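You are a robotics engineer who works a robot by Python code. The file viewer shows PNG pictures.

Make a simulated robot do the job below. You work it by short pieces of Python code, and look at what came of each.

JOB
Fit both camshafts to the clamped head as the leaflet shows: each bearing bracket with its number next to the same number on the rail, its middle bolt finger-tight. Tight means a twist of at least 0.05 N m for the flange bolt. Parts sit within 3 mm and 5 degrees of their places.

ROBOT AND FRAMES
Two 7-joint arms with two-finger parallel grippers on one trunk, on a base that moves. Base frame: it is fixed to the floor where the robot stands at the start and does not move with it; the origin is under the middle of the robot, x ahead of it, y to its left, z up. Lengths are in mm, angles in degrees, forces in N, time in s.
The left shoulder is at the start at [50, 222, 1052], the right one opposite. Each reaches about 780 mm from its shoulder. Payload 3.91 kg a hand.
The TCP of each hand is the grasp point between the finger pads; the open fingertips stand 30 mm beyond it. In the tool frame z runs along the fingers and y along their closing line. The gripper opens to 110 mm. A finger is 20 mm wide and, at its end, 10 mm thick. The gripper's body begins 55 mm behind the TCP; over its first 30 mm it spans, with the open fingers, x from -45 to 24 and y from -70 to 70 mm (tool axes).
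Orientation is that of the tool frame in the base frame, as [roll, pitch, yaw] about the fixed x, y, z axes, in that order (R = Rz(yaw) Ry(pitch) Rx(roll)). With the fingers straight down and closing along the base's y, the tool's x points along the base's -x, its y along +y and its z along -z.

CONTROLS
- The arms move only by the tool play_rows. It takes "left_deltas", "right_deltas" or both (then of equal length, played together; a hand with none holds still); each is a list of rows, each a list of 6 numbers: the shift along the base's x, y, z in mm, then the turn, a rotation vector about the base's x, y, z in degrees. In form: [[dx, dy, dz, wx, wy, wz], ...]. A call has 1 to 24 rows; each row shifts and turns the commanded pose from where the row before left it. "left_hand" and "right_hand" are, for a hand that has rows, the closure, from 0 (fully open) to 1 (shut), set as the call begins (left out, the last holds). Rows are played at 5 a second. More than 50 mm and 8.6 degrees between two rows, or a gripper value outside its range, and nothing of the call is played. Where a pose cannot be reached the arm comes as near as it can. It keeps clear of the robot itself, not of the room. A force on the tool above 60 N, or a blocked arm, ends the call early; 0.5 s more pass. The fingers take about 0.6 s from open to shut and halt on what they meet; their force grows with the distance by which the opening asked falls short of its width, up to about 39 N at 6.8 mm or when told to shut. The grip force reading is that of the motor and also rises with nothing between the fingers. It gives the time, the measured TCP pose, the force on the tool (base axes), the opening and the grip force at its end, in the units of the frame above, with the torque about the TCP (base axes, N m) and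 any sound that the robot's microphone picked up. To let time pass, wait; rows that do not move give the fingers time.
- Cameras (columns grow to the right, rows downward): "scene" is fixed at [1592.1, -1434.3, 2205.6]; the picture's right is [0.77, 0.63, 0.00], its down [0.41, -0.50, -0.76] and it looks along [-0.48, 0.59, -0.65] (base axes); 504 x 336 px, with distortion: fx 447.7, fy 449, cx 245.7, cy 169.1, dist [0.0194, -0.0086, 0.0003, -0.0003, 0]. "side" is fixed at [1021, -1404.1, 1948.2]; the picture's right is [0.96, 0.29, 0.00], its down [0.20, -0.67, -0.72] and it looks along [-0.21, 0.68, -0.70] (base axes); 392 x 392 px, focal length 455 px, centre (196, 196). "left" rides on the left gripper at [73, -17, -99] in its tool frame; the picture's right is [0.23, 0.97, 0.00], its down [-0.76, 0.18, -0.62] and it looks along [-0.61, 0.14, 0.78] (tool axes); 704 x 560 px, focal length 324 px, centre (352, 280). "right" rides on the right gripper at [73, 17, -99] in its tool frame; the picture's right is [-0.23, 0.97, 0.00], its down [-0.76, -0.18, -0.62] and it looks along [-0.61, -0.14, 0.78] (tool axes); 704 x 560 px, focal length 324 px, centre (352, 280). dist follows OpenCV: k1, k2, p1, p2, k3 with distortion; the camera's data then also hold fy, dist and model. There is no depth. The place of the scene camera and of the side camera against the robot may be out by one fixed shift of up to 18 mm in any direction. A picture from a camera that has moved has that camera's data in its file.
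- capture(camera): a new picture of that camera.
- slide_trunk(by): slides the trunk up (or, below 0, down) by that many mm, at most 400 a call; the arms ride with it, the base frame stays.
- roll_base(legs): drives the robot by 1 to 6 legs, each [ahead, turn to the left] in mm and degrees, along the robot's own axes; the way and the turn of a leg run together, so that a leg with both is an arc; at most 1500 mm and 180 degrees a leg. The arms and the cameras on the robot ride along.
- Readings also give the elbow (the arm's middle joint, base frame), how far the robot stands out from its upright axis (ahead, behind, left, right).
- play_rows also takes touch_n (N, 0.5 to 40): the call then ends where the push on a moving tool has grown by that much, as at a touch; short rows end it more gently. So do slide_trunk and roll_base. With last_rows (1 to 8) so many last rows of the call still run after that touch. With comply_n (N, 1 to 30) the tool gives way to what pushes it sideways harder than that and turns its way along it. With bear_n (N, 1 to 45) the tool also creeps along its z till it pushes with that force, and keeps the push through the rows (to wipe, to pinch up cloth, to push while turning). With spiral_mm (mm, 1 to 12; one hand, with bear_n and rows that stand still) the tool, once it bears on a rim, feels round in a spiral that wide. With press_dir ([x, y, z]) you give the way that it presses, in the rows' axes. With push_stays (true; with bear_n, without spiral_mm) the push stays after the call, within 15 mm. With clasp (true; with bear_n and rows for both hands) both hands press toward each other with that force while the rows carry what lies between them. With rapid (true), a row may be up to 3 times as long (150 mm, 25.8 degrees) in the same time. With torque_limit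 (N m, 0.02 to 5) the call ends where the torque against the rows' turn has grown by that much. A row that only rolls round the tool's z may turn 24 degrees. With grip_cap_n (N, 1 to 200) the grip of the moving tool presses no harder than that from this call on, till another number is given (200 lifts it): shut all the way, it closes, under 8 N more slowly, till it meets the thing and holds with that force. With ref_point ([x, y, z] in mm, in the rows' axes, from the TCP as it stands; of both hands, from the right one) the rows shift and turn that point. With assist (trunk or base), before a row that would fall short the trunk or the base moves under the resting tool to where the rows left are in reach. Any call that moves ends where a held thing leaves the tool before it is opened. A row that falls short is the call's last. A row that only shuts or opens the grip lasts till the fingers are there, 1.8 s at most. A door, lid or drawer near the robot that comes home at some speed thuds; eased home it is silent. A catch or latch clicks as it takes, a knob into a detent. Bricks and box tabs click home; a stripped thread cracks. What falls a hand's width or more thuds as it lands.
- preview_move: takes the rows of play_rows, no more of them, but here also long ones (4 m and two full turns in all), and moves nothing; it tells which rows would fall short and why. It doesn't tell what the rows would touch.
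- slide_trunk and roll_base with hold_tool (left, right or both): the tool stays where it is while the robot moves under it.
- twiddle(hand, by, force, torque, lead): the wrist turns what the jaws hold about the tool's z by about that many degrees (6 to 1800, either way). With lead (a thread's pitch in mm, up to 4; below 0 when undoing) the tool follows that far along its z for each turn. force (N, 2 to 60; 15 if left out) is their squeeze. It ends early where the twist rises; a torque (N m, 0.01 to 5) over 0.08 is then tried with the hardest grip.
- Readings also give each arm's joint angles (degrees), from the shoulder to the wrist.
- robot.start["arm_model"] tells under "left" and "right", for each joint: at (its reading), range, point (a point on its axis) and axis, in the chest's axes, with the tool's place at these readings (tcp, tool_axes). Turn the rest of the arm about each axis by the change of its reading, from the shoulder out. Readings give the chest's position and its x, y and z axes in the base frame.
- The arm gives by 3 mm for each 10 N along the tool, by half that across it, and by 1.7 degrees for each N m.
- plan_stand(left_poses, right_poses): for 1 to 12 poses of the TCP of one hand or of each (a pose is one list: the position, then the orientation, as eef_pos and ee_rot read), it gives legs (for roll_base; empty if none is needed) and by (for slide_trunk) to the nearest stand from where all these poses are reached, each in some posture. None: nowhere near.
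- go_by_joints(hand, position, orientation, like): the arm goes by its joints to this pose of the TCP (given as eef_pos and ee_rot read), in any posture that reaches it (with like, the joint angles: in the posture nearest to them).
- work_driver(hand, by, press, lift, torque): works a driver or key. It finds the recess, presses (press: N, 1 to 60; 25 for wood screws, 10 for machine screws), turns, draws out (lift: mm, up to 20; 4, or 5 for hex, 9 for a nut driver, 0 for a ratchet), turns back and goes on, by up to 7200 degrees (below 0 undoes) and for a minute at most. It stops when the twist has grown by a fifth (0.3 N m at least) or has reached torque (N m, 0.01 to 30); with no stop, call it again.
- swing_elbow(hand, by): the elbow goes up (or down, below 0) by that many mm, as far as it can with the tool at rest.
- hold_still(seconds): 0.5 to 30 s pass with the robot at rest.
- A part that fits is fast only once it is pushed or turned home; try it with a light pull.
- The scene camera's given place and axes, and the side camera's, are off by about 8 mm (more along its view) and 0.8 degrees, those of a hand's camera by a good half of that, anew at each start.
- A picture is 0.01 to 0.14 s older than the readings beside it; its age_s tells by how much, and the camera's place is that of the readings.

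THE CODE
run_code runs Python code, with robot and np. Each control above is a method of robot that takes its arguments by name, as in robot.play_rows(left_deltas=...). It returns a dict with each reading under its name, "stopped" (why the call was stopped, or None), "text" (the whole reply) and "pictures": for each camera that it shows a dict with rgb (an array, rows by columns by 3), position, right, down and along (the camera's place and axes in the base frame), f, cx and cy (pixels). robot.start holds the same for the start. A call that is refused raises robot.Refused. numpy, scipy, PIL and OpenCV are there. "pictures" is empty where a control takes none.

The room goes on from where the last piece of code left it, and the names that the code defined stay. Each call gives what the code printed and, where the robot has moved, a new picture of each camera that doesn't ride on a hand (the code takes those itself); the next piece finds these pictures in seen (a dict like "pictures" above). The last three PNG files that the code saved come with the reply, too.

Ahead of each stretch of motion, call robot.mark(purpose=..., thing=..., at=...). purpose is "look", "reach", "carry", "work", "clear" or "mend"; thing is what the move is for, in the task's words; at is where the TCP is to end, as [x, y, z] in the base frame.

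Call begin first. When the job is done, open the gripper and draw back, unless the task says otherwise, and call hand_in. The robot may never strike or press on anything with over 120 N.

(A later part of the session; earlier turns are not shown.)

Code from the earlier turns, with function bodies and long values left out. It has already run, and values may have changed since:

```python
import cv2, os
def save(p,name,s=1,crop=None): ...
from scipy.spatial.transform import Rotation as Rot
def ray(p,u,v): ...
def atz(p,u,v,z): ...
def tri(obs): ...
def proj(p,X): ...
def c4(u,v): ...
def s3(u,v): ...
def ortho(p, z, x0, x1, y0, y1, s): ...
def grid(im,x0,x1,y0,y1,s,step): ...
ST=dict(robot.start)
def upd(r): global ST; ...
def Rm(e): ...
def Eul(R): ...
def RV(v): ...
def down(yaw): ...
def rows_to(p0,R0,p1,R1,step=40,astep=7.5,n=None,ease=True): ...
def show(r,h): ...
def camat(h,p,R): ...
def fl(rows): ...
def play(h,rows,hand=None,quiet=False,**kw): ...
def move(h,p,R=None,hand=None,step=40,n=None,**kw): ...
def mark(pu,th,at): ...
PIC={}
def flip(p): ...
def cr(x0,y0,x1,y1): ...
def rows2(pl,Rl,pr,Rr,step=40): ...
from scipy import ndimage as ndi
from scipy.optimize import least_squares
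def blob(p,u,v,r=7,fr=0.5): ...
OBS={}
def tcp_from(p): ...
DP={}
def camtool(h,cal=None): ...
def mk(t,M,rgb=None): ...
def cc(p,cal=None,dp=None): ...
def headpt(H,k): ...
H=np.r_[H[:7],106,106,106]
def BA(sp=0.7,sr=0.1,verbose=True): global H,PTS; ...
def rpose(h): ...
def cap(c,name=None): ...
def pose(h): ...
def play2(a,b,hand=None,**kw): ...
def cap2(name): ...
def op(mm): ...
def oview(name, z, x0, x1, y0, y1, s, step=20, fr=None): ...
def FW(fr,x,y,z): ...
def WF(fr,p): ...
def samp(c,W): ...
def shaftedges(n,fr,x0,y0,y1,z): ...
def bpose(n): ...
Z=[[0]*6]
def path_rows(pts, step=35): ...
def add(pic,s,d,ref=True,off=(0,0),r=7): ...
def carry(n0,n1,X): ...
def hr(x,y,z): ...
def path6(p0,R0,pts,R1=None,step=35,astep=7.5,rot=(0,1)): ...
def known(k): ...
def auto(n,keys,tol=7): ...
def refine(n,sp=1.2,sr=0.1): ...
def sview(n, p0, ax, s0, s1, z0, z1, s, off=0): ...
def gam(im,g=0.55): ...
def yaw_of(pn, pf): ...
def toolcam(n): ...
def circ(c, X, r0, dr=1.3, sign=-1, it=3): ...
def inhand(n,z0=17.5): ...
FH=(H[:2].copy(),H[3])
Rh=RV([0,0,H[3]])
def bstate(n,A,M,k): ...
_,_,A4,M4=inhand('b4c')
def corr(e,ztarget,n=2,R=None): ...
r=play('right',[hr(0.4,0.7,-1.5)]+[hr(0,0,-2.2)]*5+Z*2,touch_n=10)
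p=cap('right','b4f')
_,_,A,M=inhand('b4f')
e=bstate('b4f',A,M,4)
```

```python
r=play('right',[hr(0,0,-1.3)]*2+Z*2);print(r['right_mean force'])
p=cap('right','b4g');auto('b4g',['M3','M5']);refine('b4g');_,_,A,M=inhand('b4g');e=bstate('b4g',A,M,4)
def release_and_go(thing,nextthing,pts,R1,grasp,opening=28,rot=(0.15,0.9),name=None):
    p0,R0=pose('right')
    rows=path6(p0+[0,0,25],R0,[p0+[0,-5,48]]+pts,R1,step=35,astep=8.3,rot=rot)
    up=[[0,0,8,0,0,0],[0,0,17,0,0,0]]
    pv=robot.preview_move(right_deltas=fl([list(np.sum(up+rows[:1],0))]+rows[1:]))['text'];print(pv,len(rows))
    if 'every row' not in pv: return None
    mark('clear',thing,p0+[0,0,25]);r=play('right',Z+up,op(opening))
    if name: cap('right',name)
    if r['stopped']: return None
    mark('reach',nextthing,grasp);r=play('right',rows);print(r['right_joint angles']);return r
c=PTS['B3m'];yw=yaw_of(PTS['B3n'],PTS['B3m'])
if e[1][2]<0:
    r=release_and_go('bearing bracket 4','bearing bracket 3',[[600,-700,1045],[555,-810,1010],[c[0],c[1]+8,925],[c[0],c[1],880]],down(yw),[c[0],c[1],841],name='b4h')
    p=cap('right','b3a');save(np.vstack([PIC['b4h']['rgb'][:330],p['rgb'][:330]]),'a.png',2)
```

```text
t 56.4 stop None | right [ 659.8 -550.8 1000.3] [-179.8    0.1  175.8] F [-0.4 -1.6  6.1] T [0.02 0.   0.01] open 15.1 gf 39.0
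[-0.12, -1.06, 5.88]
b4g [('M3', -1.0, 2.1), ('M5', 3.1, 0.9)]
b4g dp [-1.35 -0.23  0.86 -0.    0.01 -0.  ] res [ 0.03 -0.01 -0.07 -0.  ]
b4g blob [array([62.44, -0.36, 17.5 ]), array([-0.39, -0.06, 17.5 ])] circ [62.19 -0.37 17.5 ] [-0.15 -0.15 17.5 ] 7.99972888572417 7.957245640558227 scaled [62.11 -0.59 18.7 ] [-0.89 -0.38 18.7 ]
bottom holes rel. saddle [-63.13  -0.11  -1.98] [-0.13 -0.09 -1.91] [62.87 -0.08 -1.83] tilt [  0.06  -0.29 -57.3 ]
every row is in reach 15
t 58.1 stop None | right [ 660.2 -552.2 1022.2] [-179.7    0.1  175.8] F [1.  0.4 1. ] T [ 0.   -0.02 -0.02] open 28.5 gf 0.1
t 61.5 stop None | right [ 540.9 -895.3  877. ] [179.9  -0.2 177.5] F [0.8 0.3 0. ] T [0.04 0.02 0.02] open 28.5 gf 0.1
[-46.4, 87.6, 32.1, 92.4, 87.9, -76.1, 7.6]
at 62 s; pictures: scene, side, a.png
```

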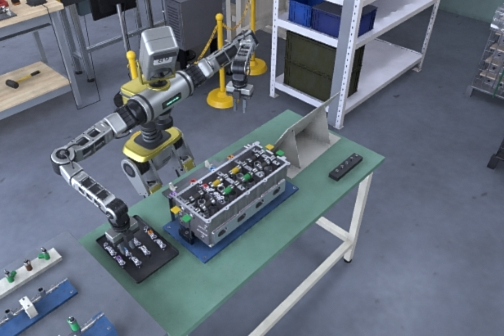

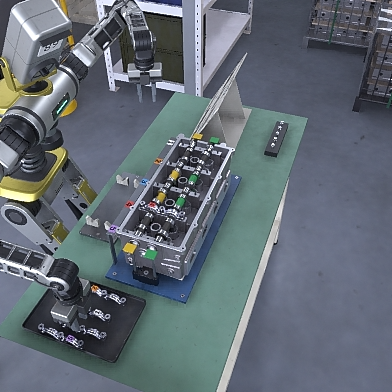

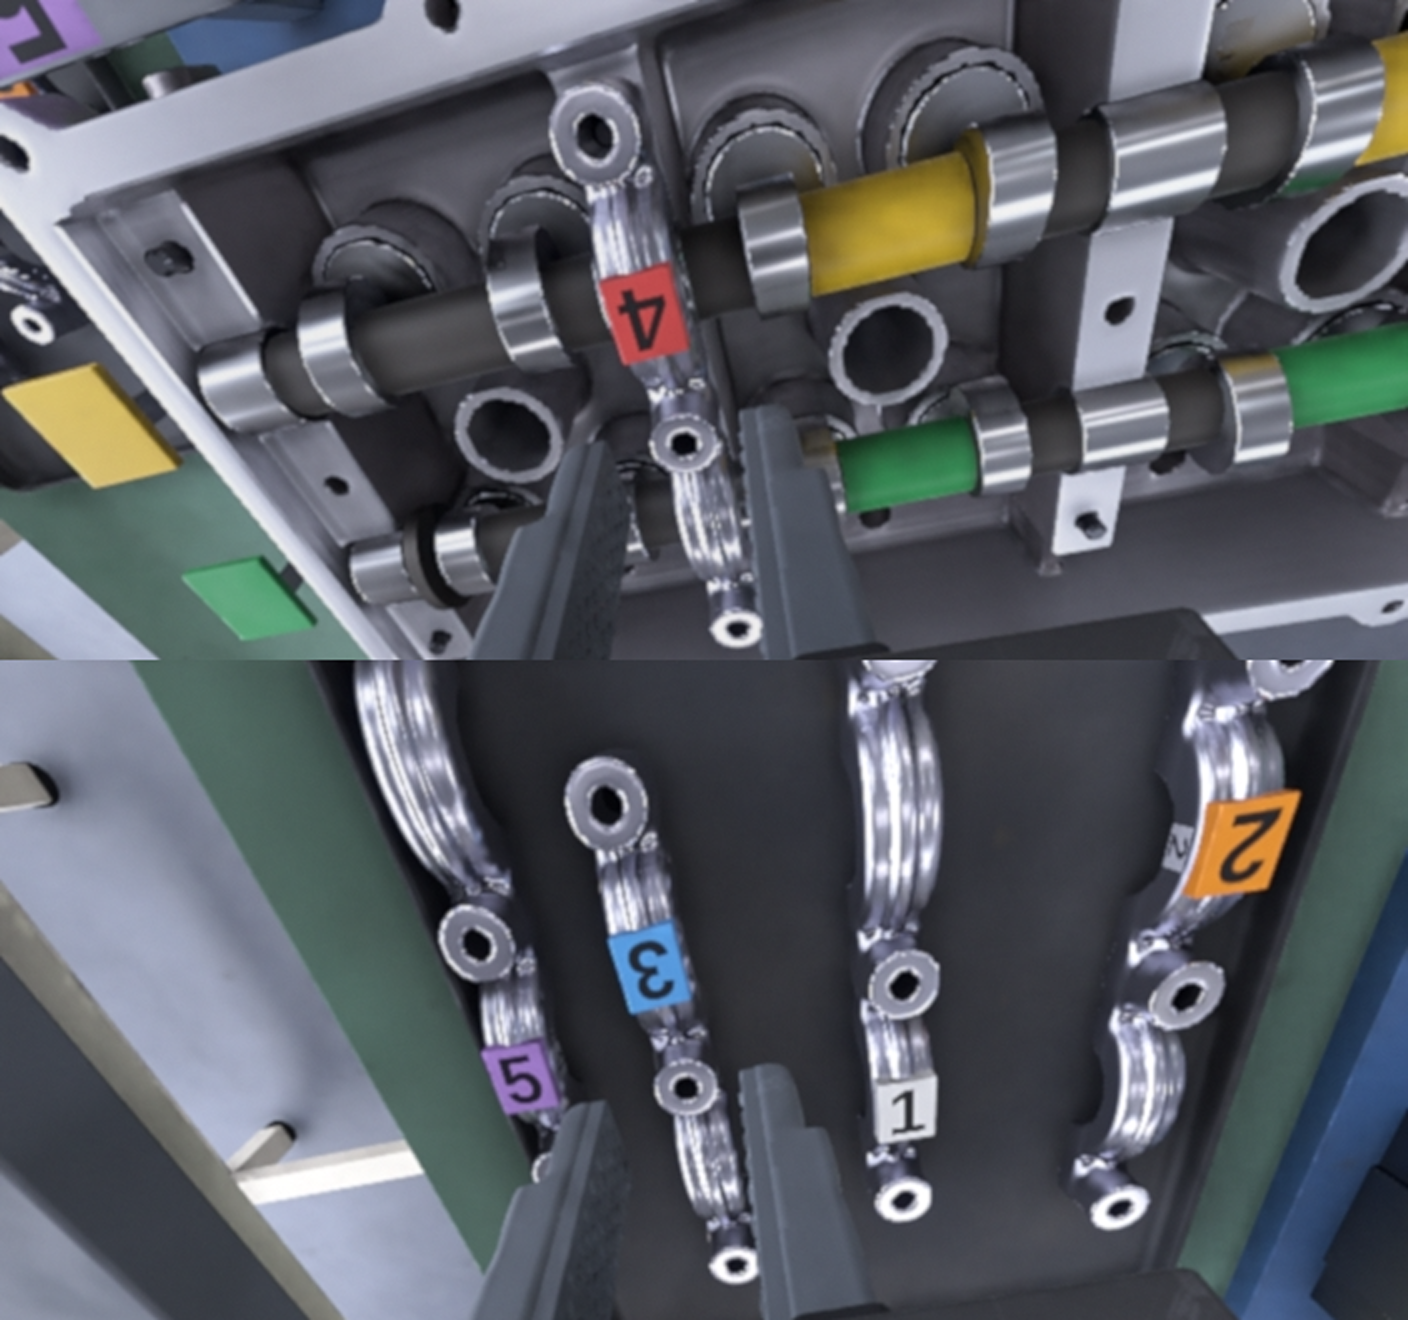

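```python
add('b3a',2,dict(B3n=(606,803),B3m=(686,1087),B3f=(736,1265),B1m=(903,985),B1n=(903,1199),B2m=(1186,995),B2f=(1120,1208),B5m=(477,942)),r=13,off=(0,-330))
BA(sp=0.9,verbose=False);FH=(H[:2].copy(),H[3]);Rh=RV([0,0,H[3]])
for k in sorted(PTS):
    if k[0]=='B': print(k,PTS[k])
c3=cc('b3a');B5m=atz(c3,*OBS[('b3a','B5m')],824.3);B5l=atz(c3,521/2,(1077-660)/2,824.3);print('5:',B5m,B5l,yaw_of(B5m,B5l))
auto('b4h',['M3','M5']);refine('b4h')
for x in(-63,0,63): print(WF(FH,circ(cc('b4h'),FW(FH,x,-H[9],H[2]+20.7),8)[0]))
c=(PTS['B3n']+PTS['B3m']+PTS['B3f'])/3
rows=rows_to(*bpose('b3a'),[c[0],c[1],840.5],down(yaw_of(PTS['B3n'],PTS['B3f'])),n=3);print(np.sum(rows,0))
r=play('right',rows)
if r['stopped'] is None and np.abs(r['right_contact_force']).max()<3: r=play('right',Z*2,1.0)
p=cap('right','b3c');print(p['tcp'][0],c);_,_,A3,M3=inhand('b3c')
save(p,'a.png',2,(0,0,704,380))
```

```text
cost 39.898019571177386 n 500 cal {'left': array([ 1.26, -0.38, -1.6 , -0.29,  0.17,  0.12]), 'right': array([-3.42,  4.32,  1.59, -0.16,  0.09,  0.09])} 
H [ 666.88 -444.98  960.21   -3.83  107.68   31.44   12.73  106.71  103.28  106.38] sd [0.26 0.35 0.62 0.06 0.33 0.09 0.3  0.23 0.25 0.32] fw [ 9.52 29.68] sdcal [0.31 0.33 0.6  0.1  0.09 0.07 0.31 0.29 0.59 0.08 0.09 0.07]
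rms 0.09758104237682023 []
B1f [ 468.91 -832.63  823.56]
B1m [ 532.1  -837.81  823.  ]
B1n [ 594.9  -843.16  822.96]
B2f [ 615.63 -781.9   822.59]
B2m [ 552.92 -773.99  822.73]
B3f [ 607.22 -896.31  821.8 ]
B3m [ 543.29 -893.82  823.15]
B3n [ 480.41 -891.46  822.94]
B4f [ 414.31 -753.49  823.19]
B4m [ 416.84 -816.79  824.45]
B4n [ 419.88 -879.27  823.11]
5: [ 496.93 -928.13  824.3 ] [ 528.46 -932.51  824.3 ] -7.911921717313827
b4h [('M3', -0.2, 4.1), ('M5', 1.7, 2.5)]
b4h dp [-1.75  0.08 -0.16 -0.02  0.01  0.04] res [-0.01 -0.13 -0.01  0.08]
[ -63.2  -106.35  980.91]
[  -0.34 -106.49  980.91]
[  62.78 -106.52  980.91]
[  3.42  -0.57 -36.27  -0.28  -0.25   0.21]
t 62.6 stop None | right [ 544.8 -896.5  841.8] [-179.7    0.1  177.6] F [-0.2 -0.5  0.2] T [-0.05  0.01 -0.01] open 28.5 gf 0.1
t 63.3 stop None | right [ 544.8 -896.5  841.9] [-179.7    0.1  177.6] F [ 0.9 -0.4  0.2] T [-0.01 -0.02  0.  ] open 15.5 gf 39.0
[ 544.67 -893.06  840.63] [ 543.64 -893.86  822.63]
b3c blob [array([63.03, -0.56, 17.5 ]), array([ 0.19, -0.32, 17.5 ])] circ [62.89 -0.53 17.5 ] [ 0.41 -0.41 17.5 ] 8.100947399351325 7.925029891319646 scaled [62.83 -0.7  18.44] [-0.17 -0.59 18.44]
at 63 s; pictures: scene, side, a.png
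```

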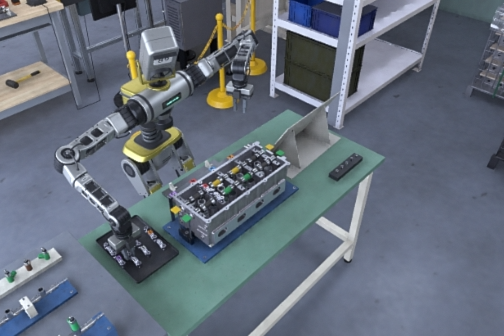

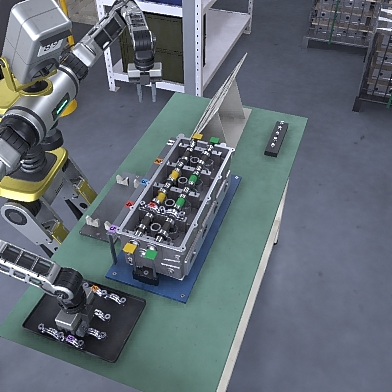

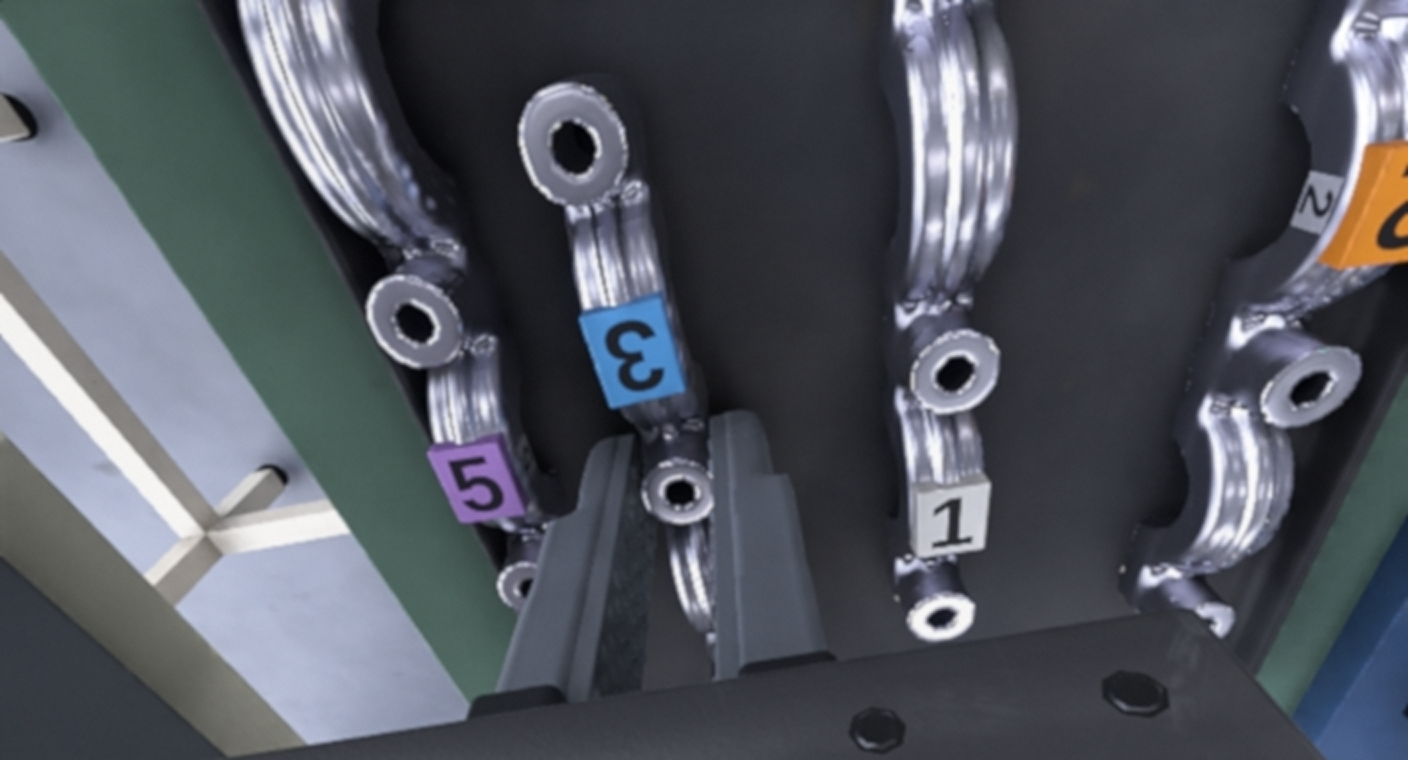

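```python
BH=20.7
def bstate(n,A,M,k):
    t,R=bpose(n);o=WF(FH,headpt(H,'M%d'%k));F=2*M-A
    e=[WF(FH,t+R@(X+[0,0,BH]))-o for X in(A,M,F)];print('bottom holes rel. saddle',*e,'tilt',Rh.T@R[:,2]*57.3);return e
def boss(k,x): return headpt(H,'M%d'%k)+Rh@np.array([x,0,BH])
def known(k):
    if k[0]=='T': return boss(int(k[1]),{'n':-63,'m':0,'f':63}[k[2]])
    return headpt(H,k) if (len(k)==2 and k[0] in 'MYG' and k[1].isdigit()) else PTS[k]
def refine(n,sp=1.2,sr=0.1):
    ks=[k for p,k in OBS if p==n and (k in PTS or k[0]=='T' or(len(k)==2 and k[0] in'MYG'))]
    def f(d): 
        c=cc(PIC[n],None,d);return np.concatenate([(proj(c,known(k))-OBS[(n,k)])/.4 for k in ks]+[d[:3]/sp,d[3:]/sr])
    s=least_squares(f,np.zeros(6),loss='soft_l1',f_scale=2);DP[n]=s.x;print(n,'dp',s.x,ks,'res',s.fun[:-6]*.4)
T=headpt(H,'M3')+[0,0,M3[2]+BH]
mark('carry','bearing bracket 3',T)
p0,R0=pose('right')
rows=path6(p0,R0,[p0+[0,0,45],[540,-855,980],[548,-795,1045],[630,-560,1055],T+[-8,-25,46],T+[0,0,16]],down(H[3]),step=35,rot=(0.1,0.95))
pv=robot.preview_move(right_deltas=fl(rows))['text'];print(pv,len(rows))
if 'every row' in pv:
    r=play('right',rows+Z);p=cap('right','b3d');_,_,A,M=inhand('b3d')
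    auto('b3d',['M2','T4m','T4n']);refine('b3d');e=bstate('b3d',A,M,3)
    save(p,'a.png',2,(0,0,704,380))
```

```text
right hand would fall short: row 17, 18, 19 (row 17: joint 1, 2 at its end (1 is at the shoulder); short by 18.0 mm and 0.0 degrees; another posture of the arm reaches the last pose; with assist the robot looks for a place from which the rows are in reach) 19
at 63 s; pictures: scene, side
```

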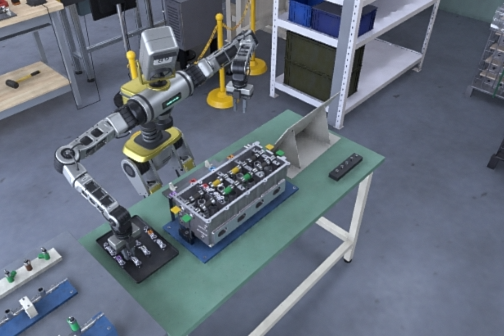

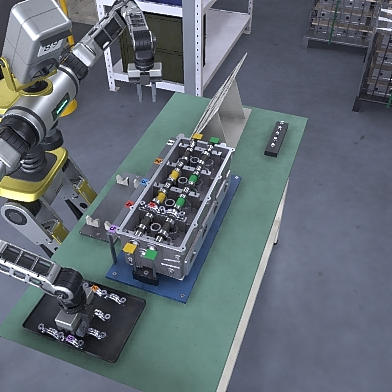

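```python
AM=robot.start['arm_model']
def fk(h,q):
    m=AM[h];R=np.eye(3);t=np.zeros(3);pts=[]
    for i in range(7):
        p=np.array(m['point'][i]);pts.append(R@p+t);Ri=RV(np.array(m['axis'][i])*(q[i]-m['at'][i]))
        t=t+R@(p-Ri@p);R=R@Ri
    return R@np.array(m['tcp'])+t,R@np.array(m['tool_axes']).T,np.array(pts)
def chest(): return np.array(ST['chest position']),np.array(ST['chest axes']).T
def ik(h,p,R,q0,ch=None,margin=3):
    c,Rc=ch or chest();p=Rc.T@(np.array(p)-c);R=Rc.T@R;rg=np.array(AM[h]['range'])+[margin,-margin];q0=np.clip(q0,rg[:,0]+.01,rg[:,1]-.01)
    def f(q):
        a,b,_=fk(h,q);return np.r_[a-p,Rot.from_matrix(b@R.T).as_rotvec(degrees=True)*4,(q-q0)*0.02]
    s=least_squares(f,q0,bounds=(rg[:,0],rg[:,1]));return s.x,np.linalg.norm(s.fun[:6]),c+Rc@fk(h,s.x)[2][3]
c_,Rc=chest();q=ST['right_joint angles'];print(q,c_+Rc@fk('right',q)[0],pose('right')[0])
tg={'s3':(headpt(H,'M3')+[0,0,40],-4),'s2':(headpt(H,'M2')+[0,0,40],176),'s1':(headpt(H,'M1')+[0,0,44],-4),'s1up':(headpt(H,'M1')+[0,-20,90],-4),'s5':(headpt(H,'M5')+[0,0,44],176),
    't5':([497,-928,845],-8),'t2':([553,-774,841],173),'t1':([532,-838,845],175),'via':([548,-795,1045],-4)}
for nm,ch,q0 in [('other',None,[120,40,-125,90,110,-75,0])]+[('head%d'%a,(np.array([165,-386,1152.5]),RV([0,0,a])),[-50,120,50,90,110,-75,0]) for a in(30,45)]:
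    print(nm)
    for k,(p,yw) in tg.items():
        q0=np.array(q0,float);q0[6]=-140 if yw>90 else 40
        x,e,el=ik('right',p,down(yw),q0,ch);print('  ',k,np.round(x),round(e,1),np.round(el))
```

```text
[-51.3, 93.3, 25.9, 89.6, 92.1, -64.5, 7.7] [ 545.09 -895.51  842.28] [ 544.67 -893.06  840.63]
other
   s3 [ 115.   20. -121.   83.  117.  -73.   61.] 0.0 [ 500. -669. 1265.]
   s2 [ 110.    1. -117.   64.  120.  -77. -117.] 0.0 [ 513. -570. 1246.]
   s1 [ 95. -20. -90.  31.  94. -92.  59.] 8.7 [ 494. -465. 1177.]
   s1up [102. -20. -96.  28. 105. -95.  56.] 0.5 [ 489. -465. 1209.]
   s5 [ 123.   51. -129.   95.  109.  -77. -138.] 0.0 [ 419. -814. 1251.]
   t5 [ 108.   99. -127.   92.   86.  -71.    7.] 0.0 [ 226. -902. 1132.]
   t2 [ 112.   78. -140.  106.   86.  -62. -142.] 0.0 [ 325. -887. 1167.]
   t1 [ 111.   90. -134.  102.   85.  -68. -157.] 0.0 [ 273. -900. 1146.]
   via [ 132.   86. -118.  108.   97. -102.   29.] 0.0 [ 286. -897. 1171.]
head30
   s3 [-48. 120.  44. 111. 107. -76.  75.] 0.0 [ 557. -704. 1252.]
   s2 [ -56.  142.   49.   97.  115.  -71. -101.] 0.0 [ 587. -598. 1277.]
   s1 [-63. 144.  61.  94. 111. -68.  84.] 58.2 [ 597. -579. 1258.]
   s1up [-63. 144.  68.  90. 111. -79.  83.] 38.4 [ 597. -578. 1260.]
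   s5 [ -52.   76.   67.  114.   88. -106. -134.] 0.0 [ 435. -826. 1115.]
   t5 [-63.  34.  73.  93.  68. -90. -11.] 0.0 [ 231. -815. 1040.]
   t2 [ -63.   43.   59.  116.   67.  -88. -158.] 0.0 [ 270. -829. 1049.]
   t1 [ -63.   38.   64.  110.   66.  -91. -169.] 16.0 [ 249. -822. 1043.]
   via [ -63.   46.   94.  120.   85. -112.   17.] 41.4 [ 284. -837. 1066.]
head45
   s3 [-47.  87.  57. 122.  93. -99.  79.] 0.0 [ 573. -714. 1144.]
   s2 [-45. 115.  43. 112. 105. -79. -93.] 0.0 [ 621. -617. 1241.]
   s1 [-55. 138.  47.  94. 115. -72.  87.] 0.0 [ 630. -503. 1275.]
   s1up [-48. 135.  47.  96. 118. -78.  85.] 0.0 [ 621. -529. 1290.]
   s5 [ -63.   51.   87.  119.   84. -112. -142.] 10.4 [ 420. -788. 1073.]
   t5 [-63.  18.  87.  85.  64. -94. -24.] 0.0 [ 262. -761. 1026.]
   t2 [ -63.   19.   72.  115.   63.  -94. -169.] 9.1 [ 268. -761. 1022.]
   t1 [ -63.   19.   75.  111.   59.  -96. -169.] 53.5 [ 266. -761. 1023.]
   via [ -63.   21.  106.  120.   78. -112.    3.] 61.8 [ 275. -769. 1035.]
at 63 s; pictures: none, as the robot has not moved
```

```python
p0,R0=pose('right')
r=play('right',path6(p0,R0,[p0+[0,0,45],[540,-865,975]],None,step=35))
q=np.array(ST['right_joint angles']);print(q)
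via=np.array([548,-805,1055.])
for j1 in(120,130,140):
    x,e,el=ik('right',via,down(-3),[j1,180-q[1],q[2]-(j1-q[0]),q[3],q[4],q[5],q[6]]);print(x,e,el)
    c_,Rc=chest();print(np.array([np.r_[c_+Rc@fk('right',q+(x-q)*t)[0],fk('right',q+(x-q)*t)[1][2,2]] for t in np.linspace(0,1,7)]))
```

```text
t 64.8 stop None | right [ 541.6 -867.1  977.2] [-179.7    0.1  177.6] F [-0.2 -0.2 -0.9] T [-0.01  0.02 -0.01] open 15.5 gf 39.0
[-34.2  84.8  40.8 100.3  86.6 -97.1  13.3]
[ 124.91   86.71 -108.71  105.67   96.34 -105.     26.49] 0.0026423848036613773 [ 285.48 -897.4  1168.36]
[[ 541.74 -867.15  977.57   -1.  ]
 [ 550.23 -845.24  984.31   -1.  ]
 [ 556.8  -827.23  995.86   -1.  ]
 [ 560.04 -814.55 1010.5    -1.  ]
 [ 559.43 -807.37 1026.32   -1.  ]
 [ 555.17 -804.74 1041.6    -1.  ]
 [ 547.97 -804.96 1055.     -1.  ]]
[ 134.6    86.45 -118.88  105.67   96.79 -104.35   26.42] 0.002603646044119263 [ 284.62 -897.38 1171.35]
[[ 541.74 -867.15  977.57   -1.  ]
 [ 550.87 -843.98  983.65   -1.  ]
 [ 558.03 -825.    995.14   -1.  ]
 [ 561.55 -812.   1010.09   -1.  ]
 [ 560.8  -805.24 1026.31   -1.  ]
 [ 555.98 -803.59 1041.81   -1.  ]
 [ 547.97 -804.96 1055.     -1.  ]]
[ 144.19   86.03 -129.05  105.67   97.33 -103.58   26.32] 0.0025969484165975576 [ 283.62 -897.31 1174.95]
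[[ 541.74 -867.15  977.57   -1.  ]
 [ 551.51 -842.58  982.8    -1.  ]
 [ 559.36 -822.38  994.12   -1.  ]
 [ 563.27 -808.86 1009.37   -1.  ]
 [ 562.43 -802.52 1026.09   -1.  ]
 [ 557.   -802.07 1041.93   -1.  ]
 [ 547.97 -804.96 1055.     -1.  ]]
at 65 s; pictures: scene, side
```

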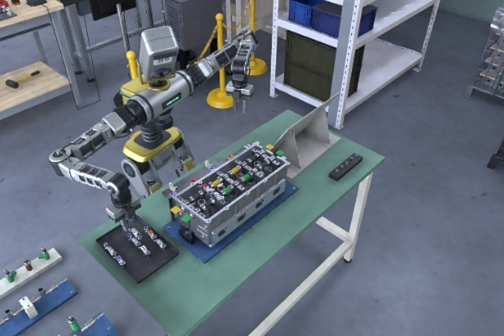

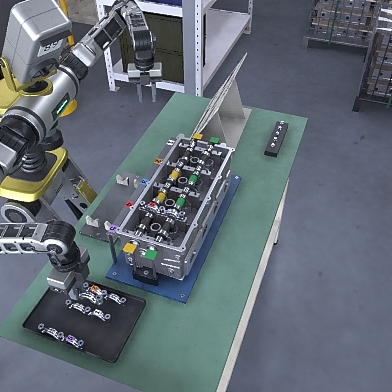

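```python
r=upd(robot.go_by_joints(hand='right',position=[float(v) for v in via],orientation=[float(v) for v in Eul(down(-3))],like=[134.6,86.5,-118.9,105.7,96.8,-104.4,26.4]));show(r,'right');print(r['right_joint angles'])
p0,R0=pose('right')
rows=path6(p0,R0,[[630,-560,1055],T+[-8,-25,46],T+[0,0,16]],down(H[3]),step=35,rot=(0.1,0.95))
pv=robot.preview_move(right_deltas=fl(rows))['text'];print(pv,len(rows))
if 'every row' in pv:
    r=play('right',rows+Z);p=cap('right','b3d');_,_,A,M=inhand('b3d');print(r['right_joint angles'])
    save(p,'a.png',2,(0,0,704,380))
    def auto(n,keys,tol=7):
        c=cc(n);got=[];G=cv2.cvtColor(c['rgb'],cv2.COLOR_RGB2GRAY).astype(float)
        for k in keys:
            X=known(k);d=(X-c['position'])@c['along']
            if d<30: continue
            u,v=proj(c,X)
            if not(8<u<696 and 8<v<340): continue
            rad={'S':1.6,'M':3.3,'R':3.3,'D':4.5,'Y':5,'G':5,'P':1.6,'T':3.3,'B':3.3}[k[0]]*323.5/d;r=int(rad*2+3)
            g=ndi.gaussian_filter(G,rad*.6)-ndi.gaussian_filter(G,rad*1.2)
            u0,v0=int(u),int(v);w=g[v0-tol:v0+tol+1,u0-tol:u0+tol+1];i,j=np.unravel_index(w.argmin(),w.shape)
            if w.min()>-10: continue
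            a,b=blob(PIC[n],u0-tol+j,v0-tol+i,r=r)
            if k[0] in'TB':
                Xc,rc=circ(c,atz(c,a,b,X[2]),8);a2,b2=proj(c,Xc)
                if abs(rc-8)<.4 and np.hypot(a2-a,b2-b)<1.5: a,b=a2,b2
            if np.hypot(a-u,b-v)<tol*1.3: OBS[(n,k)]=(a,b);got.append((k,round(float(a-u),1),round(float(b-v),1)))
        print(n,got)
    auto('b3d',['M2','T4m','T4n']);refine('b3d');e=bstate('b3d',A,M,3)
```

```text
t 70.5 stop None | right [ 546.9 -805.1 1055. ] [-180.    -0.1  176.8] F [-0.1 -0.8 -0.9] T [-0.02 -0.01 -0.01] open 15.5 gf 38.5
[118.4, 86.7, -102.3, 105.6, 96.0, -105.1, 26.6]
every row is in reach 13
t 73.5 stop None | right [ 665.9 -448.2 1012.9] [179.8   0.  176.4] F [-0.5  0.3 -0.8] T [ 0.    0.03 -0.01] open 15.5 gf 38.7
b3d blob [array([63.06, -0.82, 17.5 ]), array([-0.03, -0.39, 17.5 ])] circ [62.86 -0.51 17.5 ] [ 0.37 -0.35 17.5 ] 8.041964900990903 7.93470092685018 scaled [62.8  -0.68 18.44] [-0.2  -0.53 18.44]
[104.3, 24.4, -101.8, 83.2, 103.6, -85.7, 64.7]
b3d [('M2', -0.2, 2.1), ('T4m', -1.0, 1.5), ('T4n', -1.4, 2.0)]
b3d dp [-0.45  0.47 -0.76 -0.02 -0.    0.03] ['M2', 'T4m', 'T4n'] res [-0.05 -0.11  0.03  0.21  0.03 -0.1 ]
bottom holes rel. saddle [-64.    -2.51  13.63] [-1.   -2.04 13.77] [62.   -1.56 13.91] tilt [  0.13   0.07 -57.3 ]
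at 74 s; pictures: scene, side, a.png
```

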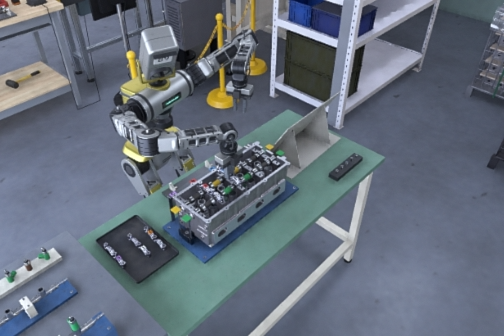

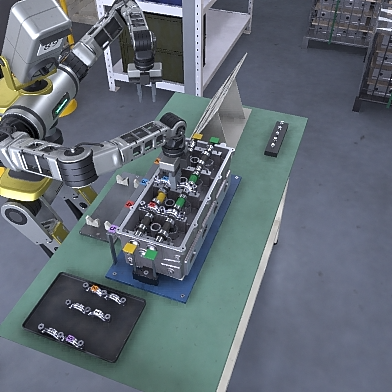

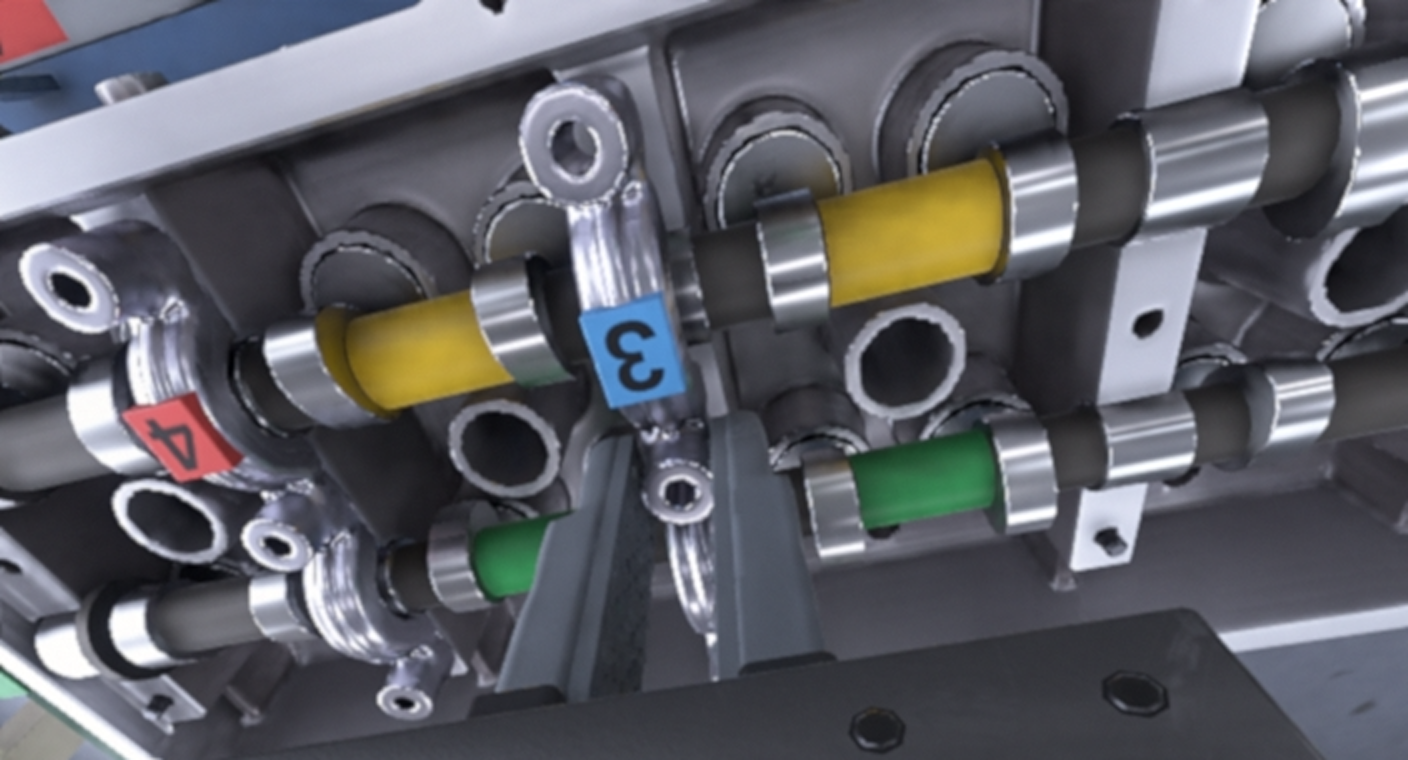

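```python
def meas(n,keys,k,z0=17.5):
    p=cap('right',n);_,_,A,M=inhand(n,z0);auto(n,keys);refine(n);return bstate(n,A,M,k)
def seat(e,k,keys,z0=17.5):
    r=play('right',corr(e,9)+Z,touch_n=5);e=meas('b%de'%k,keys,k,z0)
    if r['stopped'] or max(abs(e[0][1]),abs(e[2][1]),abs(e[1][0]))>1.6: return e,r
    A,M,F=e
    if A[0]>F[0]: A,F=F,A
    first=hr(-.65*M[0],-.65*M[1],-1.5);first[5]=-.65*np.degrees(np.arctan2(F[1]-A[1],F[0]-A[0]))
    r=play('right',[first]+[hr(0,0,-(M[2]-1.5+3.5)/5)]*5+Z*2,touch_n=10);print(r.get('right_mean force'))
    e=meas('b%df'%k,keys,k,z0);save(PIC['b%df'%k],'a.png',2,(0,0,704,380));return e,r
e,r=seat(e,3,['M2','T4m','T4n'])
```

```text
t 74.4 stop None | right [ 667.4 -444.8 1010.1] [179.9   0.1 175.9] F [ 0.3  0.6 -0.5] T [-0.03  0.01 -0.01] open 15.5 gf 38.7
b3e blob [array([63.06, -0.54, 17.5 ]), array([-0.05, -0.38, 17.5 ])] circ [62.91 -0.49 17.5 ] [ 0.39 -0.35 17.5 ] 8.028446452565232 7.933211485497553 scaled [62.85 -0.65 18.37] [-0.15 -0.52 18.37]
b3e [('M2', 1.8, 2.3), ('T4m', 2.6, 0.9), ('T4n', 4.2, 2.0)]
b3e dp [-1.09 -0.71 -0.07 -0.05  0.02  0.05] ['M2', 'T4m', 'T4n'] res [-0.08 -0.13  0.11  0.19 -0.05 -0.06]
bottom holes rel. saddle [-63.26   0.69  10.39] [-0.26  0.57 10.47] [62.74  0.44 10.56] tilt [  0.08   0.09 -57.3 ]
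t 76.2 stop None | right [ 667.  -445.8  999.9] [-180.     0.   175.9] F [ 1.5 -1.8  7. ] T [-0.1   0.15  0.05] open 15.5 gf 39.0
[1.23, -1.13, 5.74]
b3f blob [array([63.05, -0.51, 17.5 ]), array([ 0.02, -0.36, 17.5 ])] circ [62.82 -0.48 17.5 ] [ 0.37 -0.34 17.5 ] 8.019347655204449 7.937370459984213 scaled [62.75 -0.67 18.51] [-0.25 -0.53 18.51]
b3f [('M2', 3.0, 2.6), ('T4m', 4.6, 1.1)]
b3f dp [-1.4  -1.27  0.06 -0.04  0.01  0.05] ['M2', 'T4m'] res [-0.05 -0.12 -0.02  0.11]
bottom holes rel. saddle [-62.47   0.46  -1.11] [ 0.53  0.46 -0.94] [63.53  0.45 -0.78] tilt [  0.15   0.05 -57.3 ]
at 76 s; pictures: scene, side, a.png
```

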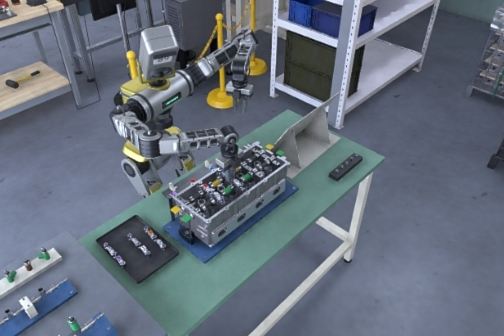

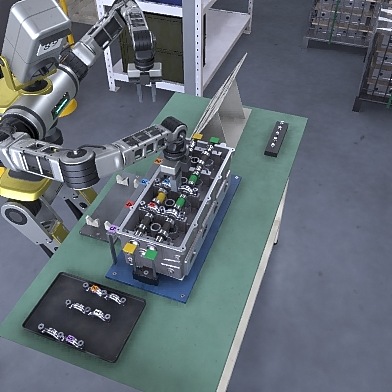

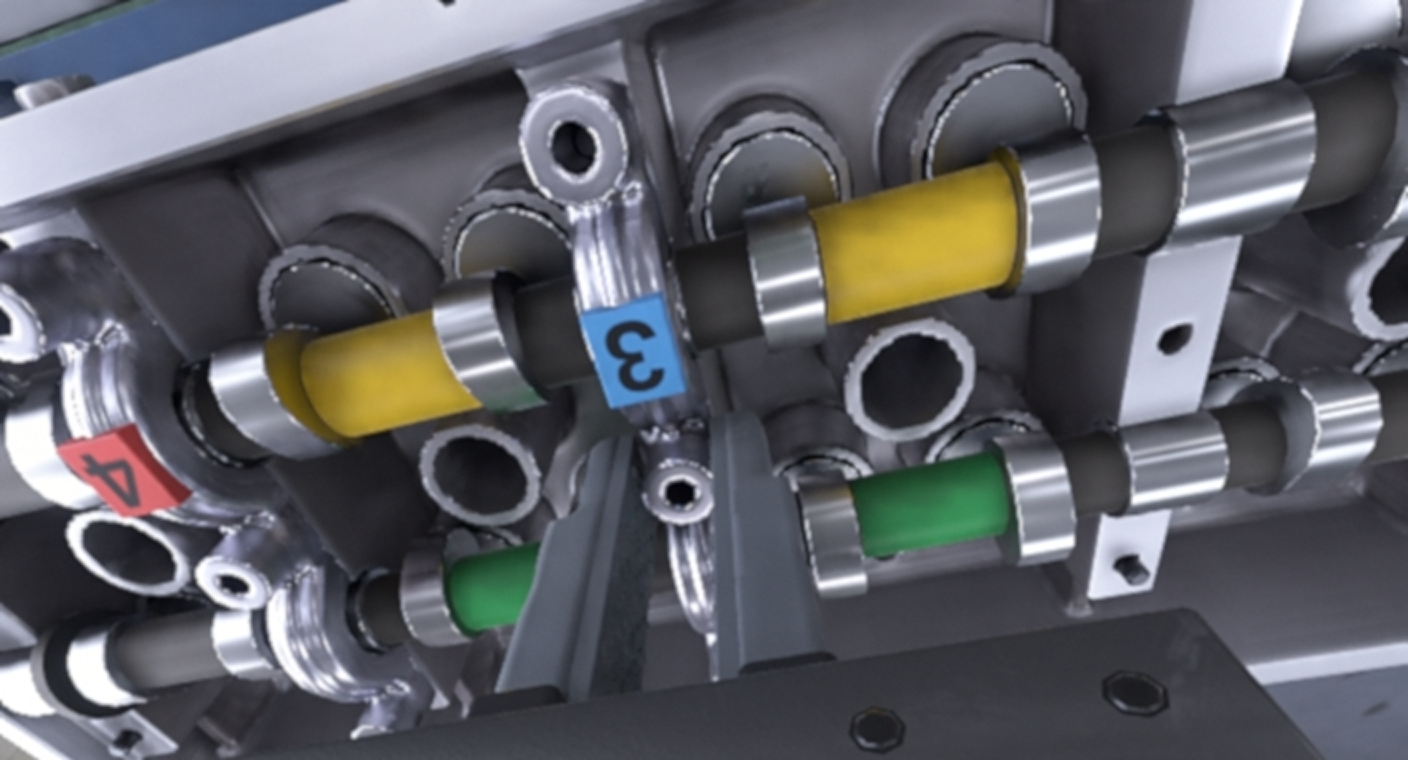

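```python
print({k:round(PTS[k][2]-H[2],1) for k in PTS if k[0]=='R'})
B5m=atz(cc('b3a'),*OBS[('b3a','B5m')],822.5);c=B5m
r=release_and_go('bearing bracket 3','bearing bracket 5',[[580,-720,1045],[525,-835,1005],[c[0]+3,c[1]+8,925],[c[0],c[1],880]],down(-7.6),[c[0],c[1],845],name='b3h')
p=cap('right','b5a');save(np.vstack([PIC['b3h']['rgb'][:330],gam(p['rgb'][:330],.75)]),'a.png',2)
```

```text
{'RF1': np.float64(11.3), 'RF3': np.float64(11.9), 'RF4': np.float64(11.9), 'RF5': np.float64(11.9), 'RN1': np.float64(12.5), 'RN2': np.float64(11.8), 'RN3': np.float64(12.1), 'RN4': np.float64(11.3), 'RN5': np.float64(12.0)}
every row is in reach 19
t 77.9 stop None | right [ 667.3 -444.8 1021.6] [179.8   0.1 175.9] F [ 0.2 -0.2  0.3] T [ 0.04  0.   -0.01] open 28.7 gf 0.0
t 82.2 stop None | right [ 494.  -931.9  877.3] [179.9  -0.2 172.2] F [ 0.   1.6 -0.5] T [ 0.02 -0.02  0.01] open 28.7 gf 0.0
[104.0, 100.9, -117.7, 93.8, 86.4, -76.3, 5.8]
at 82 s; pictures: scene, side, a.png
```

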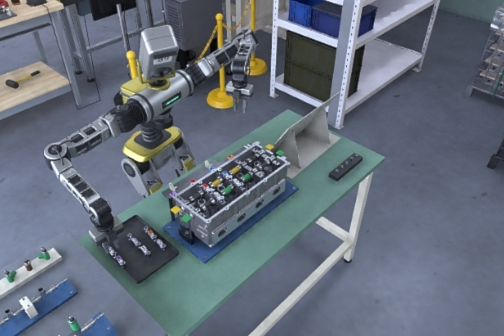

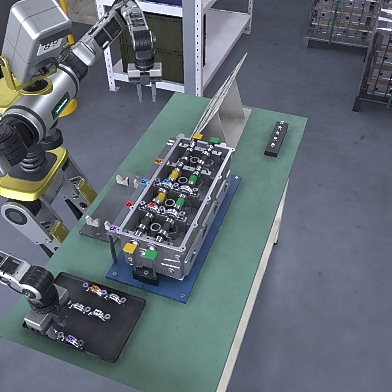

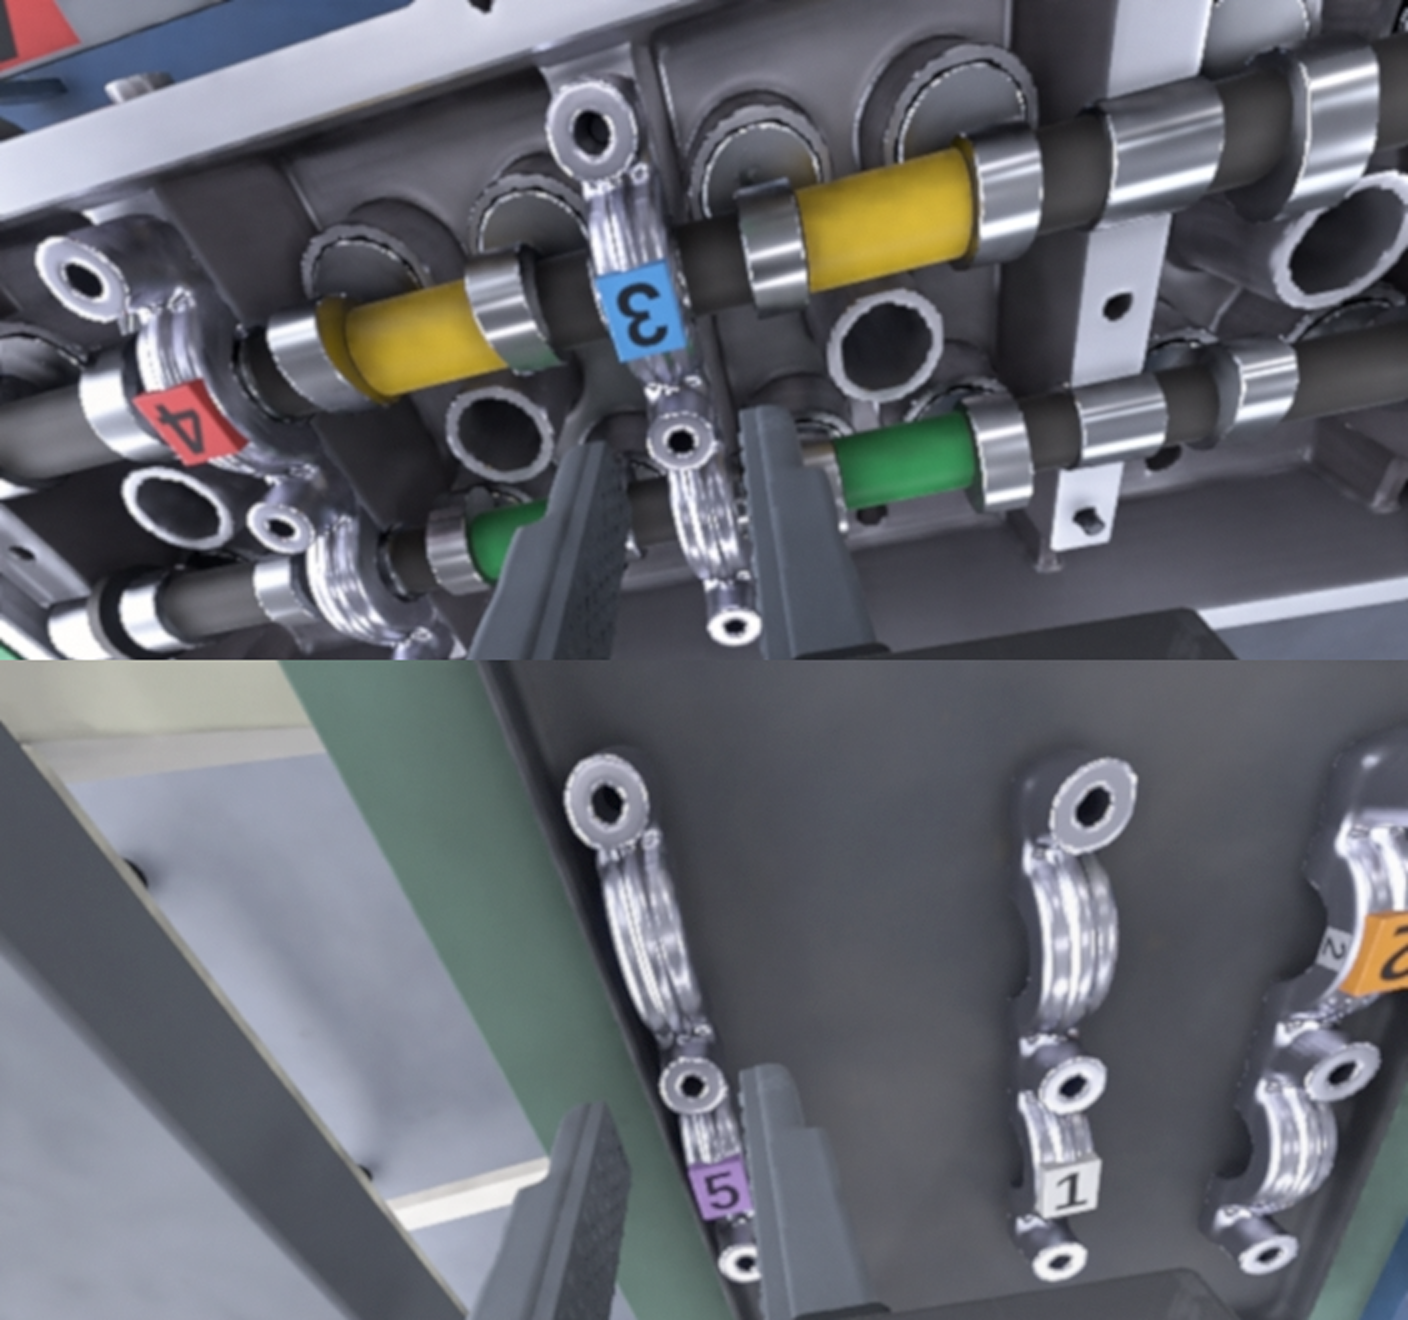

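```python
auto('b5a',['B1f','B1m','B1n','B2m','B2f']);refine('b5a')
c5=cc('b5a');ZB=822.7
Q=[circ(c5,atz(c5,u/2,(v-660)/2,ZB),8) for u,v in[(606,801),(693,1085)]];print(Q,np.linalg.norm(Q[0][0]-Q[1][0]))
f5,m5=Q[0][0],Q[1][0]
rows=rows_to(*bpose('b5a'),[m5[0],m5[1],845.2],down(yaw_of(f5,m5)),n=3);print(np.sum(rows,0))
r=play('right',rows,touch_n=6)
p=cap('right','b5b');_,_,A,M=inhand('b5b',22.5)
if r['stopped'] is None and np.abs(r['right_contact_force']).max()<3 and 22<M[2]<24.5:
    r=play('right',Z*2,1.0)
    p=cap('right','b5c');_,_,A5,M5=inhand('b5c',22.5)
save(p,'a.png',2,(0,0,704,380))
```

```text
b5a [('B1m', -4.2, 5.6), ('B1n', -3.0, 4.1), ('B2m', -4.3, 5.4), ('B2f', -3.5, 4.2)]
b5a dp [-1.66  2.42 -1.14 -0.01  0.02 -0.  ] ['B1m', 'B1n', 'B2m', 'B2f'] res [ 0.28 -0.21 -0.14  0.04 -0.13  0.09  0.05 -0.04]
[(array([ 434.98, -921.96,  822.7 ]), np.float64(8.176041130917808)), (array([ 497.66, -928.65,  822.7 ]), np.float64(8.271620551770404))] 63.0360466956053
[  3.37   0.53 -31.37   0.02  -0.06   1.59]
t 83.8 stop None | right [ 499.1 -930.7  846.4] [180.    0.  173.9] F [-0.1  0.6  0.4] T [0.   0.03 0.01] open 28.6 gf 0.0
b5b blob [array([63.27, -0.61, 22.5 ]), array([ 0.14, -0.61, 22.5 ])] circ [63.09 -0.62 22.5 ] [ 0.2  -0.69 22.5 ] 8.111361348757898 8.127261740090685 scaled [63.08 -0.66 22.72] [ 0.08 -0.73 22.72]
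t 84.6 stop None | right [ 499.2 -931.1  846.4] [-179.9    0.1  173.9] F [-0.1 -1.1  2.5] T [-0.03 -0.01  0.01] open 15.5 gf 39.1
b5c blob [array([63.43, -0.38, 22.5 ]), array([ 0.3 , -0.31, 22.5 ])] circ [63.21 -0.37 22.5 ] [ 0.39 -0.46 22.5 ] 8.116138250075538 8.074402554094485 scaled [63.19 -0.43 22.84] [ 0.19 -0.52 22.84]
at 85 s; pictures: scene, side, a.png
```

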